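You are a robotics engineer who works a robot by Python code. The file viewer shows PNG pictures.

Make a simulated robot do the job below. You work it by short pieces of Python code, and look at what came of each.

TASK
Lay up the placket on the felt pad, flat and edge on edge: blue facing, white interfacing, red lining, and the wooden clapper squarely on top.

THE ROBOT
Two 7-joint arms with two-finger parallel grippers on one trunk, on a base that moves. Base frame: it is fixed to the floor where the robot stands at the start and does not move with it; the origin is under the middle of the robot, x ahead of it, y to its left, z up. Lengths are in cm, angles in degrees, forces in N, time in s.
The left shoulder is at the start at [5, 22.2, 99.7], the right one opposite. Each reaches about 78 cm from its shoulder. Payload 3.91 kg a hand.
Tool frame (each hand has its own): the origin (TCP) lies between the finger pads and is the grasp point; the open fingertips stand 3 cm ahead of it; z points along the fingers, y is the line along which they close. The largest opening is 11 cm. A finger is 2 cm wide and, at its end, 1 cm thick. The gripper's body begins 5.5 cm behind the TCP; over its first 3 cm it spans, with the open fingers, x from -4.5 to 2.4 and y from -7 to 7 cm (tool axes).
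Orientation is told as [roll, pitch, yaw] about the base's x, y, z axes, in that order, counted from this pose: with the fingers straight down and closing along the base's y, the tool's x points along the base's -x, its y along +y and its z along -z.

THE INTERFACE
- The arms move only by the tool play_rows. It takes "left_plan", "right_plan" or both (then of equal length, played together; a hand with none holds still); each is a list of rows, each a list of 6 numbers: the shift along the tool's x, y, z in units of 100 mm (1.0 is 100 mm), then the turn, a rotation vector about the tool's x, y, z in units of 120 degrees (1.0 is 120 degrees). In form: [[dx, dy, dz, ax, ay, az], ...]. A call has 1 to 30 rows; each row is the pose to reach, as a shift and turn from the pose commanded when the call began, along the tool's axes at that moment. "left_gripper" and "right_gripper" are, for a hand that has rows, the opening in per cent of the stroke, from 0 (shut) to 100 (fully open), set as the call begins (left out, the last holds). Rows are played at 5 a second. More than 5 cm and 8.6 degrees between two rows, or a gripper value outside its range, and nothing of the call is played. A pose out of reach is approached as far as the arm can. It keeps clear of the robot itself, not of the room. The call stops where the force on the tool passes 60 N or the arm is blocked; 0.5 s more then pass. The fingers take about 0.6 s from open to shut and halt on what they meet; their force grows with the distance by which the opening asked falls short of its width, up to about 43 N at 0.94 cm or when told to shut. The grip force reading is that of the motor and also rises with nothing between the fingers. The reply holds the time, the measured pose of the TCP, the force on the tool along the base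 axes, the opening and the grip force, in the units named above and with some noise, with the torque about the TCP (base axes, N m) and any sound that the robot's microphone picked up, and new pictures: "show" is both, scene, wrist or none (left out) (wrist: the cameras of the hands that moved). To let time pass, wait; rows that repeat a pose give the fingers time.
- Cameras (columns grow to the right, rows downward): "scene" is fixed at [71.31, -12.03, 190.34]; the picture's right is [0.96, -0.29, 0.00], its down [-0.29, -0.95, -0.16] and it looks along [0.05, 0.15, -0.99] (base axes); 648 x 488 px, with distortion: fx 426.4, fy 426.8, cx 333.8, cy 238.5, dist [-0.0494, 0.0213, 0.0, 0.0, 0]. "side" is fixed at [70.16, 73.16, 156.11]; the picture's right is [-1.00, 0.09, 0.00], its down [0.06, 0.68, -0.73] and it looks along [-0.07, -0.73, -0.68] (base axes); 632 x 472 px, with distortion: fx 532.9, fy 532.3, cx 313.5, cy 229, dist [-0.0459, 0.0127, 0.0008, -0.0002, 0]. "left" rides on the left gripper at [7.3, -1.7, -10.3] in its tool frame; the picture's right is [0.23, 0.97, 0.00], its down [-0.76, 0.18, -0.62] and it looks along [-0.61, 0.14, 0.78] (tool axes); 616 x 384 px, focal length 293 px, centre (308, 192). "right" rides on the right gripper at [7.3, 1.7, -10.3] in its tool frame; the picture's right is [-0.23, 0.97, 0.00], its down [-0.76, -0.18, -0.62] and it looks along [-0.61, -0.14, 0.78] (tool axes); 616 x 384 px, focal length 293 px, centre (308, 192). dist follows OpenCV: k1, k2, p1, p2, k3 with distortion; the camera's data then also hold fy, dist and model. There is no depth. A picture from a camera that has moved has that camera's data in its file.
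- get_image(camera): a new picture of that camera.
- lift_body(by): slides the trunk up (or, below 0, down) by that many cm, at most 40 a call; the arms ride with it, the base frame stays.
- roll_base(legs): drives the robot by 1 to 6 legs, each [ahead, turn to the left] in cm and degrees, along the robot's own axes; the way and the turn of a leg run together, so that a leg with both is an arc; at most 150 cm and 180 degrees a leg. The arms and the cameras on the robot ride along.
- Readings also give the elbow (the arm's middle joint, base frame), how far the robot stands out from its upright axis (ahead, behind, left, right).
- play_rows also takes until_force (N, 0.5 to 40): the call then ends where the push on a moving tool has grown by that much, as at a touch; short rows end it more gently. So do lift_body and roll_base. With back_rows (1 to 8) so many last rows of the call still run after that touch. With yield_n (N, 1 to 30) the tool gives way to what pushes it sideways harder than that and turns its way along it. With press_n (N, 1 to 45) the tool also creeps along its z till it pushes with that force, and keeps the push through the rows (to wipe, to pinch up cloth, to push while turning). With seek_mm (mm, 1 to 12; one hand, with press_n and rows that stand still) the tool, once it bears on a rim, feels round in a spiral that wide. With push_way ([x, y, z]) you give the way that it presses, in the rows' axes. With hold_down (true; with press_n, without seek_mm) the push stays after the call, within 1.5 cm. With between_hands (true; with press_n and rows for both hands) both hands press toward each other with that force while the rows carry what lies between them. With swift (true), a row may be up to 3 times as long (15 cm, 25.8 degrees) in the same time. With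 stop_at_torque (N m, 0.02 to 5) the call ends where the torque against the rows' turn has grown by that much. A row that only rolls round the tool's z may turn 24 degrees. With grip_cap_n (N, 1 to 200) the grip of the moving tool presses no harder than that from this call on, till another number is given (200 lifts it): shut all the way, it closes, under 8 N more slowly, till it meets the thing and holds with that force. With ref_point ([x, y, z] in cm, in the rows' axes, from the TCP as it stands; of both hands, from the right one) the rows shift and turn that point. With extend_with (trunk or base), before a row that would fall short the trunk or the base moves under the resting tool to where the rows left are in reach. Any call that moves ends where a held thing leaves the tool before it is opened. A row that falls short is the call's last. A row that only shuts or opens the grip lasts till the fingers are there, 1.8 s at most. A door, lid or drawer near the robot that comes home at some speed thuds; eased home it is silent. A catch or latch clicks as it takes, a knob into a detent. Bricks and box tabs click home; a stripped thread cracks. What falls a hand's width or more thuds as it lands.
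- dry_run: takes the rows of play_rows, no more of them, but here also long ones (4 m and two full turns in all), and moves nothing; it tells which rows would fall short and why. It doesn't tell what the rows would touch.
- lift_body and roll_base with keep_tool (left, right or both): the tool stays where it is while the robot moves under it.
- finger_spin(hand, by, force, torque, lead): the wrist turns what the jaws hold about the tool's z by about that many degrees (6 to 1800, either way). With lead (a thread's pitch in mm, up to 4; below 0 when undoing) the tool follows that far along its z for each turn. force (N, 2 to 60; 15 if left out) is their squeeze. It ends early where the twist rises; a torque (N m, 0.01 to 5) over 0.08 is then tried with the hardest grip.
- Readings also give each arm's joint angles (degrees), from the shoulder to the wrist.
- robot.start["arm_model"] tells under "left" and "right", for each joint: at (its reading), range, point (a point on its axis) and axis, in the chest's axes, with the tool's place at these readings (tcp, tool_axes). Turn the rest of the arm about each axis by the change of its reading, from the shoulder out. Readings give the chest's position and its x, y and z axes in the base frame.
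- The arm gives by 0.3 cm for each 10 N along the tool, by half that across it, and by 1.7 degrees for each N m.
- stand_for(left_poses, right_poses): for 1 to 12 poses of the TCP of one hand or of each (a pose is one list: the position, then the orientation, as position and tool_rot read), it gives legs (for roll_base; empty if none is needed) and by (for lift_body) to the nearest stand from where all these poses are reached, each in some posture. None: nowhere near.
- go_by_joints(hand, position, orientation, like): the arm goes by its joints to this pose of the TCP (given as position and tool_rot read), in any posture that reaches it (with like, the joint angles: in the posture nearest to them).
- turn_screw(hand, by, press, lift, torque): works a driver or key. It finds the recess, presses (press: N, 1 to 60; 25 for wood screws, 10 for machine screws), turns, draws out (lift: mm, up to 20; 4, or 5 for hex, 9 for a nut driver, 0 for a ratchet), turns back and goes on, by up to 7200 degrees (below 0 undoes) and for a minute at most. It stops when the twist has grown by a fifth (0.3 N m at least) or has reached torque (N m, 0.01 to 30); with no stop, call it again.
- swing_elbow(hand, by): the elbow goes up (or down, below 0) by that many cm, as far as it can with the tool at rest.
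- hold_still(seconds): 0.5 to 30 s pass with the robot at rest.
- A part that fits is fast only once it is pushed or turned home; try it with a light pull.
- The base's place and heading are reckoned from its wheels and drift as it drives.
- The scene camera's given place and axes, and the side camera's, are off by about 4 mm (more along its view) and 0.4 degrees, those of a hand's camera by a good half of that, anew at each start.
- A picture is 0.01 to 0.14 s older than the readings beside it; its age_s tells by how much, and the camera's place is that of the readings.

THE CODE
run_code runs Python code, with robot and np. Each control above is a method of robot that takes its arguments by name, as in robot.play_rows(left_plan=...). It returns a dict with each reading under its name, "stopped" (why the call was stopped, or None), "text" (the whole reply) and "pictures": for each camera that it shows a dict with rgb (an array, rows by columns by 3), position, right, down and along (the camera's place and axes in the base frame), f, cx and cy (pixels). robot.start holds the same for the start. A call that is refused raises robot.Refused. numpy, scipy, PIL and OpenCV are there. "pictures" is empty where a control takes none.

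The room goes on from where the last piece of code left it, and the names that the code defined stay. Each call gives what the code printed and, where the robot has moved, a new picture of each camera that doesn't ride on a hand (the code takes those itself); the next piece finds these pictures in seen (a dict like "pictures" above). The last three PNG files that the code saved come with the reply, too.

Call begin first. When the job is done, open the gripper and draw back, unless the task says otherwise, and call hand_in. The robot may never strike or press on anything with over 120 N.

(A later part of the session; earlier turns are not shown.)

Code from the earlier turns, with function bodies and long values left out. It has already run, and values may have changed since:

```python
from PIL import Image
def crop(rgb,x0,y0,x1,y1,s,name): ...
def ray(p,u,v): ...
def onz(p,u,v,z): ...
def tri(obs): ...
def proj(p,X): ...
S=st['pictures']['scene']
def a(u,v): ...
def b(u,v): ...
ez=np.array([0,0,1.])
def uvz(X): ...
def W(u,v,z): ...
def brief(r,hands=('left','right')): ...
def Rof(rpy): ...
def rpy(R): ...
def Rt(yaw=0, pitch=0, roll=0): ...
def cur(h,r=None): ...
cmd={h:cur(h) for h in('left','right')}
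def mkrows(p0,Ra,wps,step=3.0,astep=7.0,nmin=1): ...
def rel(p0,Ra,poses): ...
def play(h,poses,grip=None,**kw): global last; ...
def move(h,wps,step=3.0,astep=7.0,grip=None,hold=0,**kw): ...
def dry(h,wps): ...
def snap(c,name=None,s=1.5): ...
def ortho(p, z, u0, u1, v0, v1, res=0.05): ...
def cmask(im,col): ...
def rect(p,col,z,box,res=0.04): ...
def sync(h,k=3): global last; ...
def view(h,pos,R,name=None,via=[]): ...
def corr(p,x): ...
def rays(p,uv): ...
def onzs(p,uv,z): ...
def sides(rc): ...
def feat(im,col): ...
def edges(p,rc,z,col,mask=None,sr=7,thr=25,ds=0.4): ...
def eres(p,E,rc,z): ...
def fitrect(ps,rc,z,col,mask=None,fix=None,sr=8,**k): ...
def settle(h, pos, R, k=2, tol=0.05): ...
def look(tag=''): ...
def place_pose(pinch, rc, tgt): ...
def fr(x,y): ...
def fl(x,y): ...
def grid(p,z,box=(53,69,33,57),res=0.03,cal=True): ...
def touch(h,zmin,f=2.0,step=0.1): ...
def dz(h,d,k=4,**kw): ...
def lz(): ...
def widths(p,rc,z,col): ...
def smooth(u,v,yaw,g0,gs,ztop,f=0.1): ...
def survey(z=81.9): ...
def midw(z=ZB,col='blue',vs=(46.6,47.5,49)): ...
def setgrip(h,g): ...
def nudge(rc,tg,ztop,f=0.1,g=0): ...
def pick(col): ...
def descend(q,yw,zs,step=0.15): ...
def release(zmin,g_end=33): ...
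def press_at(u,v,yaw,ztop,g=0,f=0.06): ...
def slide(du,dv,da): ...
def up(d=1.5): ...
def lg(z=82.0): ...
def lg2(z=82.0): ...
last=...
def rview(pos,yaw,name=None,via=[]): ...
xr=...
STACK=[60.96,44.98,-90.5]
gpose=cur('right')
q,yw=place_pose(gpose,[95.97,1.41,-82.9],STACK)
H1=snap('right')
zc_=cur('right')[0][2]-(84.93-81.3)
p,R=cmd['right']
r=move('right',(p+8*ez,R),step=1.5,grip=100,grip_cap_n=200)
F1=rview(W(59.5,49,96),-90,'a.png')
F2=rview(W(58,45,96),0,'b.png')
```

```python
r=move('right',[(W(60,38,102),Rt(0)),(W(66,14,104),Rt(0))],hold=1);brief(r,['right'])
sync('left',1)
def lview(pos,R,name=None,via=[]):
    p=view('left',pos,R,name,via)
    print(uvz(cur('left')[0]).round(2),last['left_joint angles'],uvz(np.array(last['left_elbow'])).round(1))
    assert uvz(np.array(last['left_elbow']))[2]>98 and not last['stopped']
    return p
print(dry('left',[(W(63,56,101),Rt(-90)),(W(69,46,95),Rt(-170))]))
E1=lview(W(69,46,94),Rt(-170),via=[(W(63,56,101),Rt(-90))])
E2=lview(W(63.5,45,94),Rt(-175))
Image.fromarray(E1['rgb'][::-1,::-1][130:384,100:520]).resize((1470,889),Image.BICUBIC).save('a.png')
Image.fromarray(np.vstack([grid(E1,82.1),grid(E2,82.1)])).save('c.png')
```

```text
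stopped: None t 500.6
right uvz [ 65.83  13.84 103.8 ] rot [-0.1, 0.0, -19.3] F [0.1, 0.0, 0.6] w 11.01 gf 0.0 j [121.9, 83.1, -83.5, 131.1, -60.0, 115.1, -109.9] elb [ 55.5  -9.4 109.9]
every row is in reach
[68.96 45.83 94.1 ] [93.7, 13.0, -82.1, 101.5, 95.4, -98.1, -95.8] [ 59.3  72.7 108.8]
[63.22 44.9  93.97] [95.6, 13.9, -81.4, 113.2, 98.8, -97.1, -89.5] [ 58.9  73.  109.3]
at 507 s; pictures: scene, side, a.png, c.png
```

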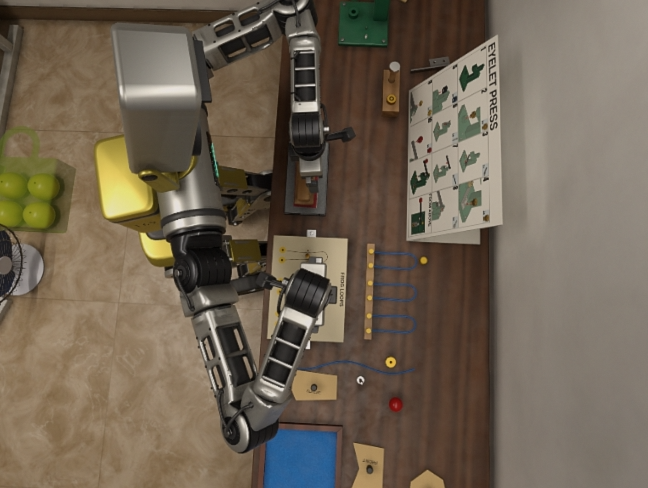

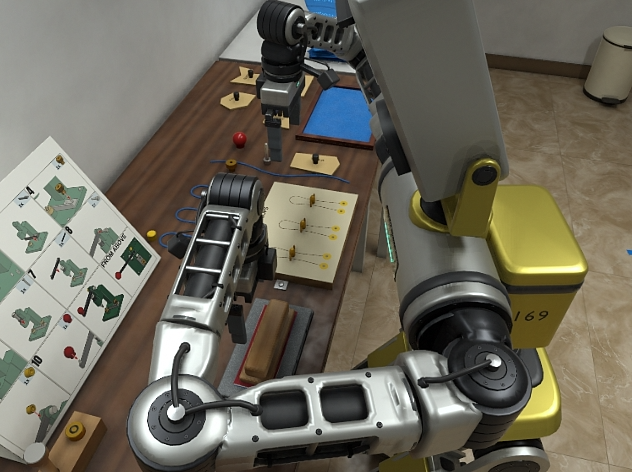

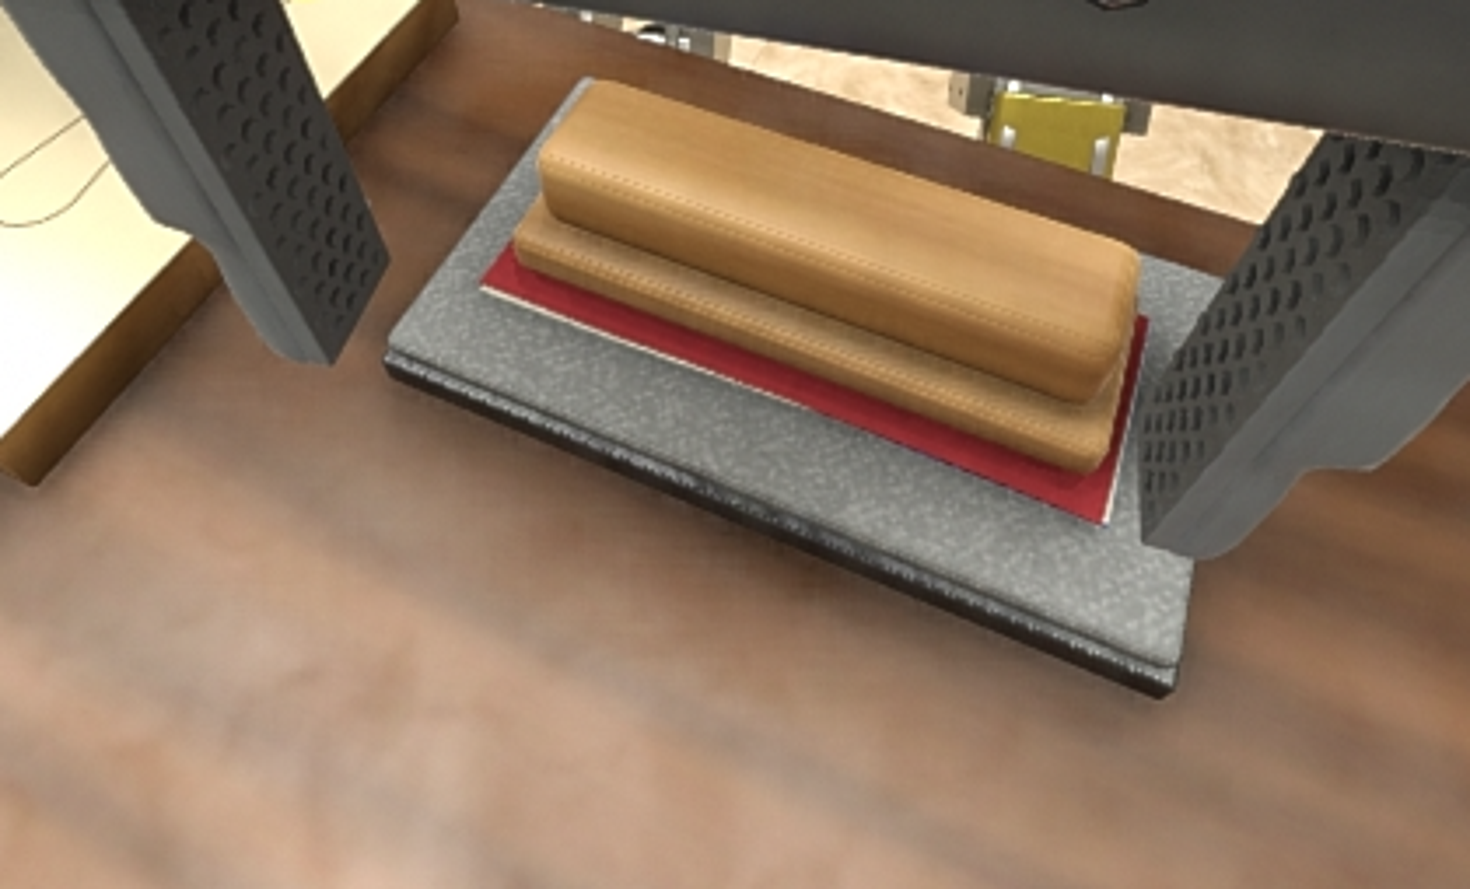

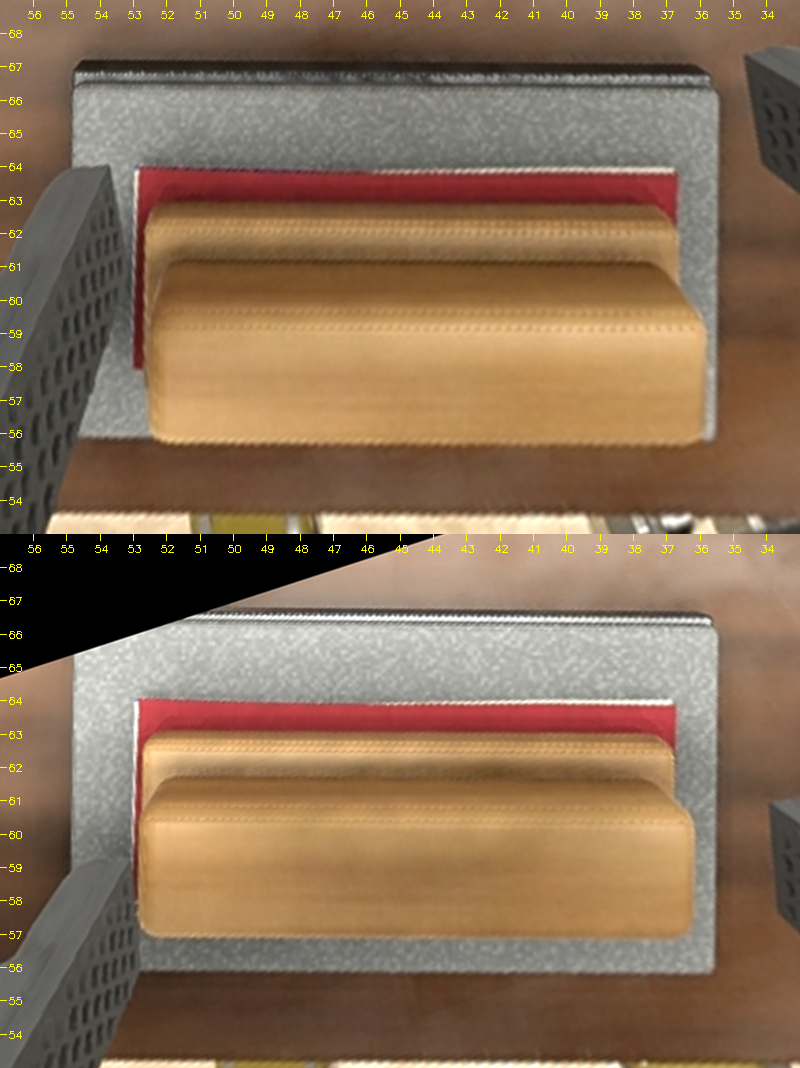

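```python
r=move('left',[(W(64,48,101),Rt(-160)),(W(63,58,104),Rt(-90)),(W(60,68,105),Rt(-40))],hold=1);brief(r)
r=robot.roll_base(legs=[[-18,0]]);last=r;brief(r)
robot.hold_still(seconds=3)
s=snap('scene');d=snap('side')
Image.fromarray(np.hstack([S['rgb'][0:488,245:510],s['rgb'][0:488,245:510],np.clip(3*np.abs(S['rgb'].astype(int)-s['rgb'])[0:488,245:510],0,255).astype(np.uint8)])).resize((1590,976),Image.BICUBIC).save('a.png')
crop(d['rgb'],190,270,340,430,6,'b.png')
```

```text
stopped: None t 511.8
left uvz [ 59.95  68.13 104.91] rot [-0.2, -0.2, -59.3] F [-0.8, -0.2, 0.5] w 10.98 gf 0.1 j [119.8, 57.6, -87.9, 117.5, 117.6, -105.8, 9.2] elb [ 40.9  87.9 114.9]
right uvz [ 65.84  13.84 103.81] rot [-0.2, -0.1, -19.4] F [0.4, -0.4, 0.3] w 11.01 gf 0.1 j [126.5, 82.6, -87.4, 130.5, -59.3, 115.3, -109.9] elb [ 55.6  -9.2 109.8]
stopped: None t 513.6
left uvz [ 42.36  63.5  105.09] rot [-0.2, -0.2, -59.4] F [-1.0, 0.0, 1.3] w 10.98 gf 0.0 j [119.8, 57.6, -87.9, 117.5, 117.6, -105.9, 9.0] elb [ 23.1  83.2 115.2]
right uvz [ 48.49   9.42 104.02] rot [-0.2, -0.1, -19.3] F [0.3, 0.0, -0.4] w 11.01 gf 0.1 j [126.5, 82.6, -87.4, 130.5, -59.3, 115.3, -109.9] elb [ 38.1 -14.2 109.8]
at 517 s; pictures: scene, side, a.png, b.png
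```

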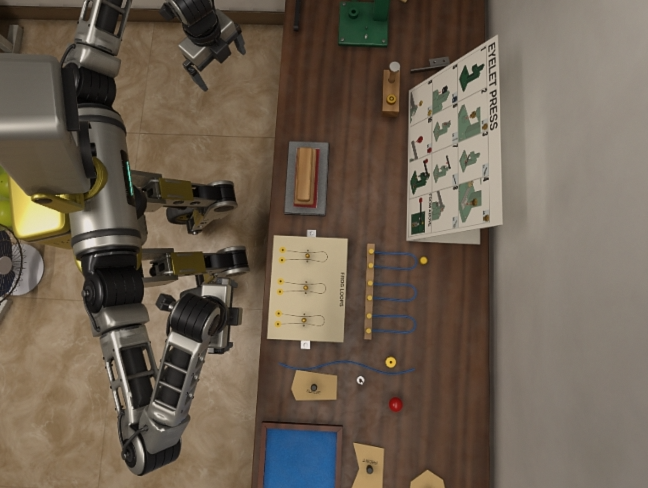

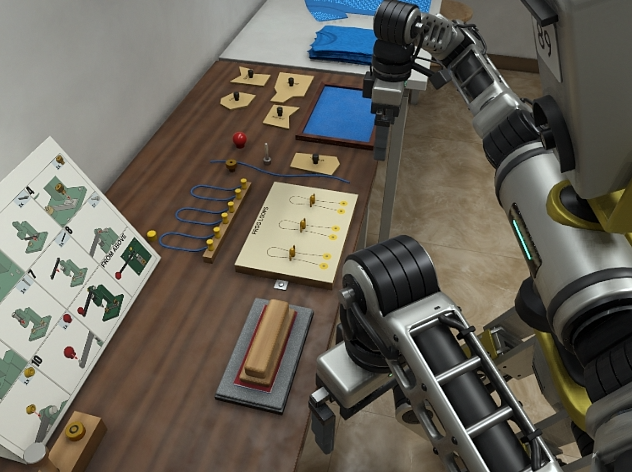

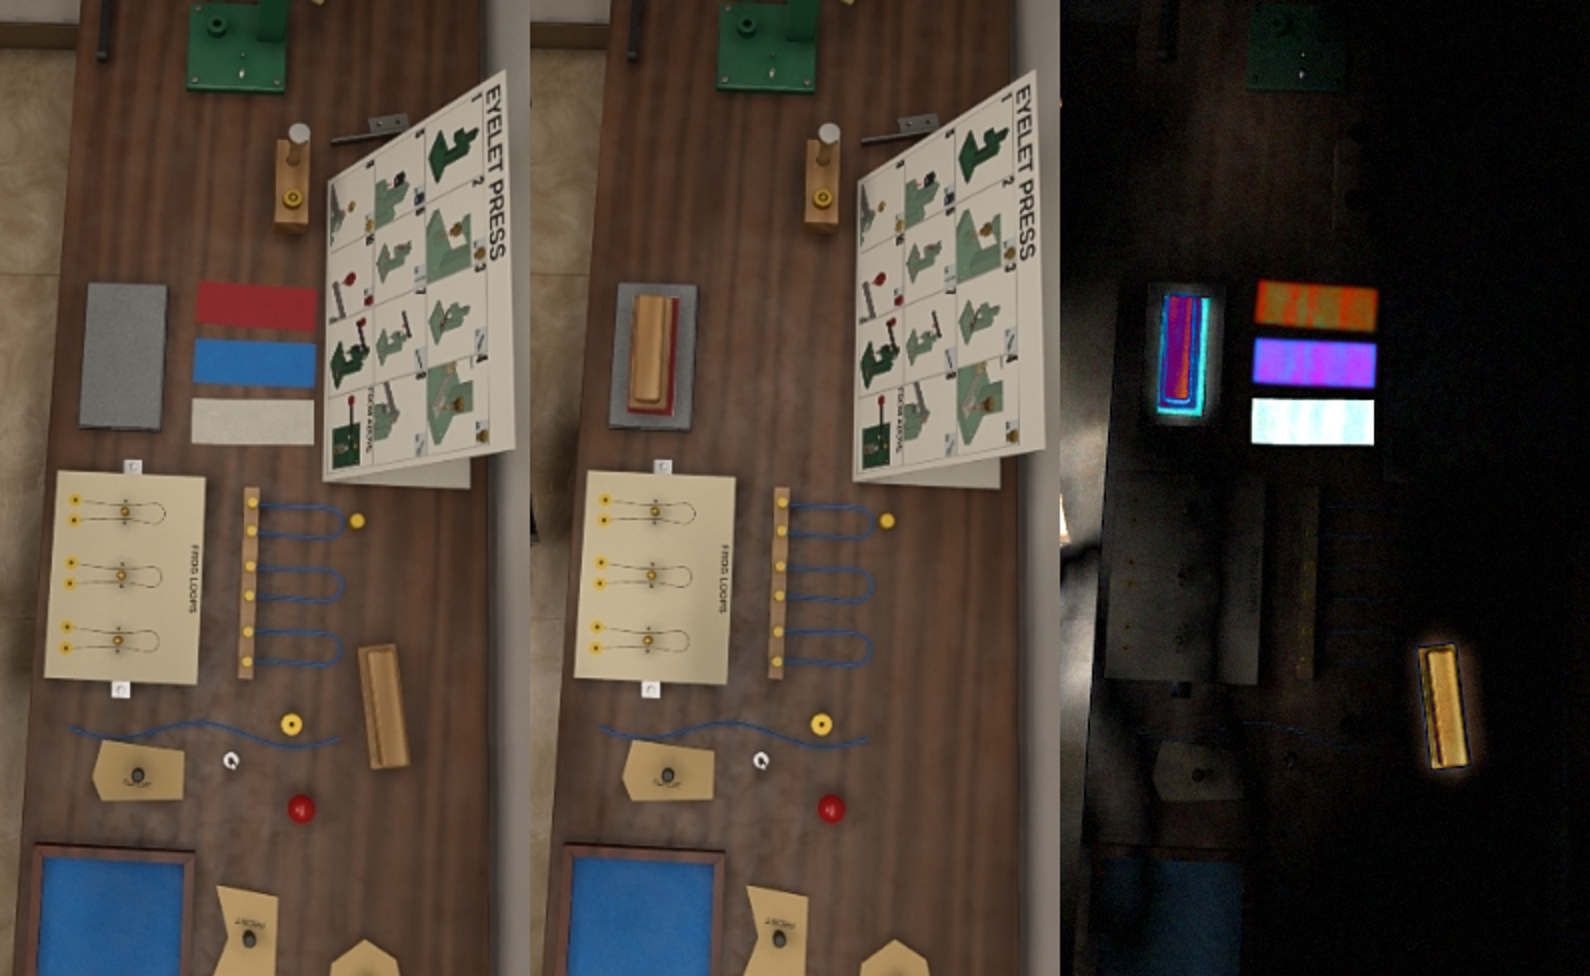

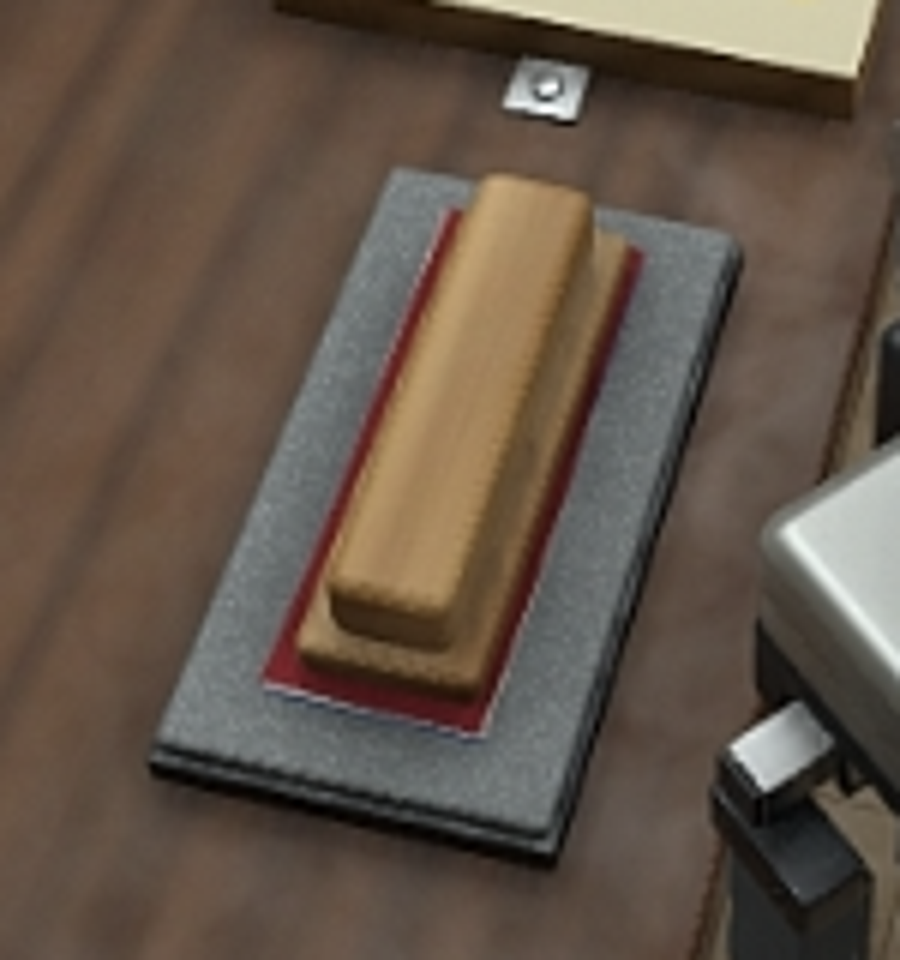

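Request:
hand_in()

```text
Handed in.
```

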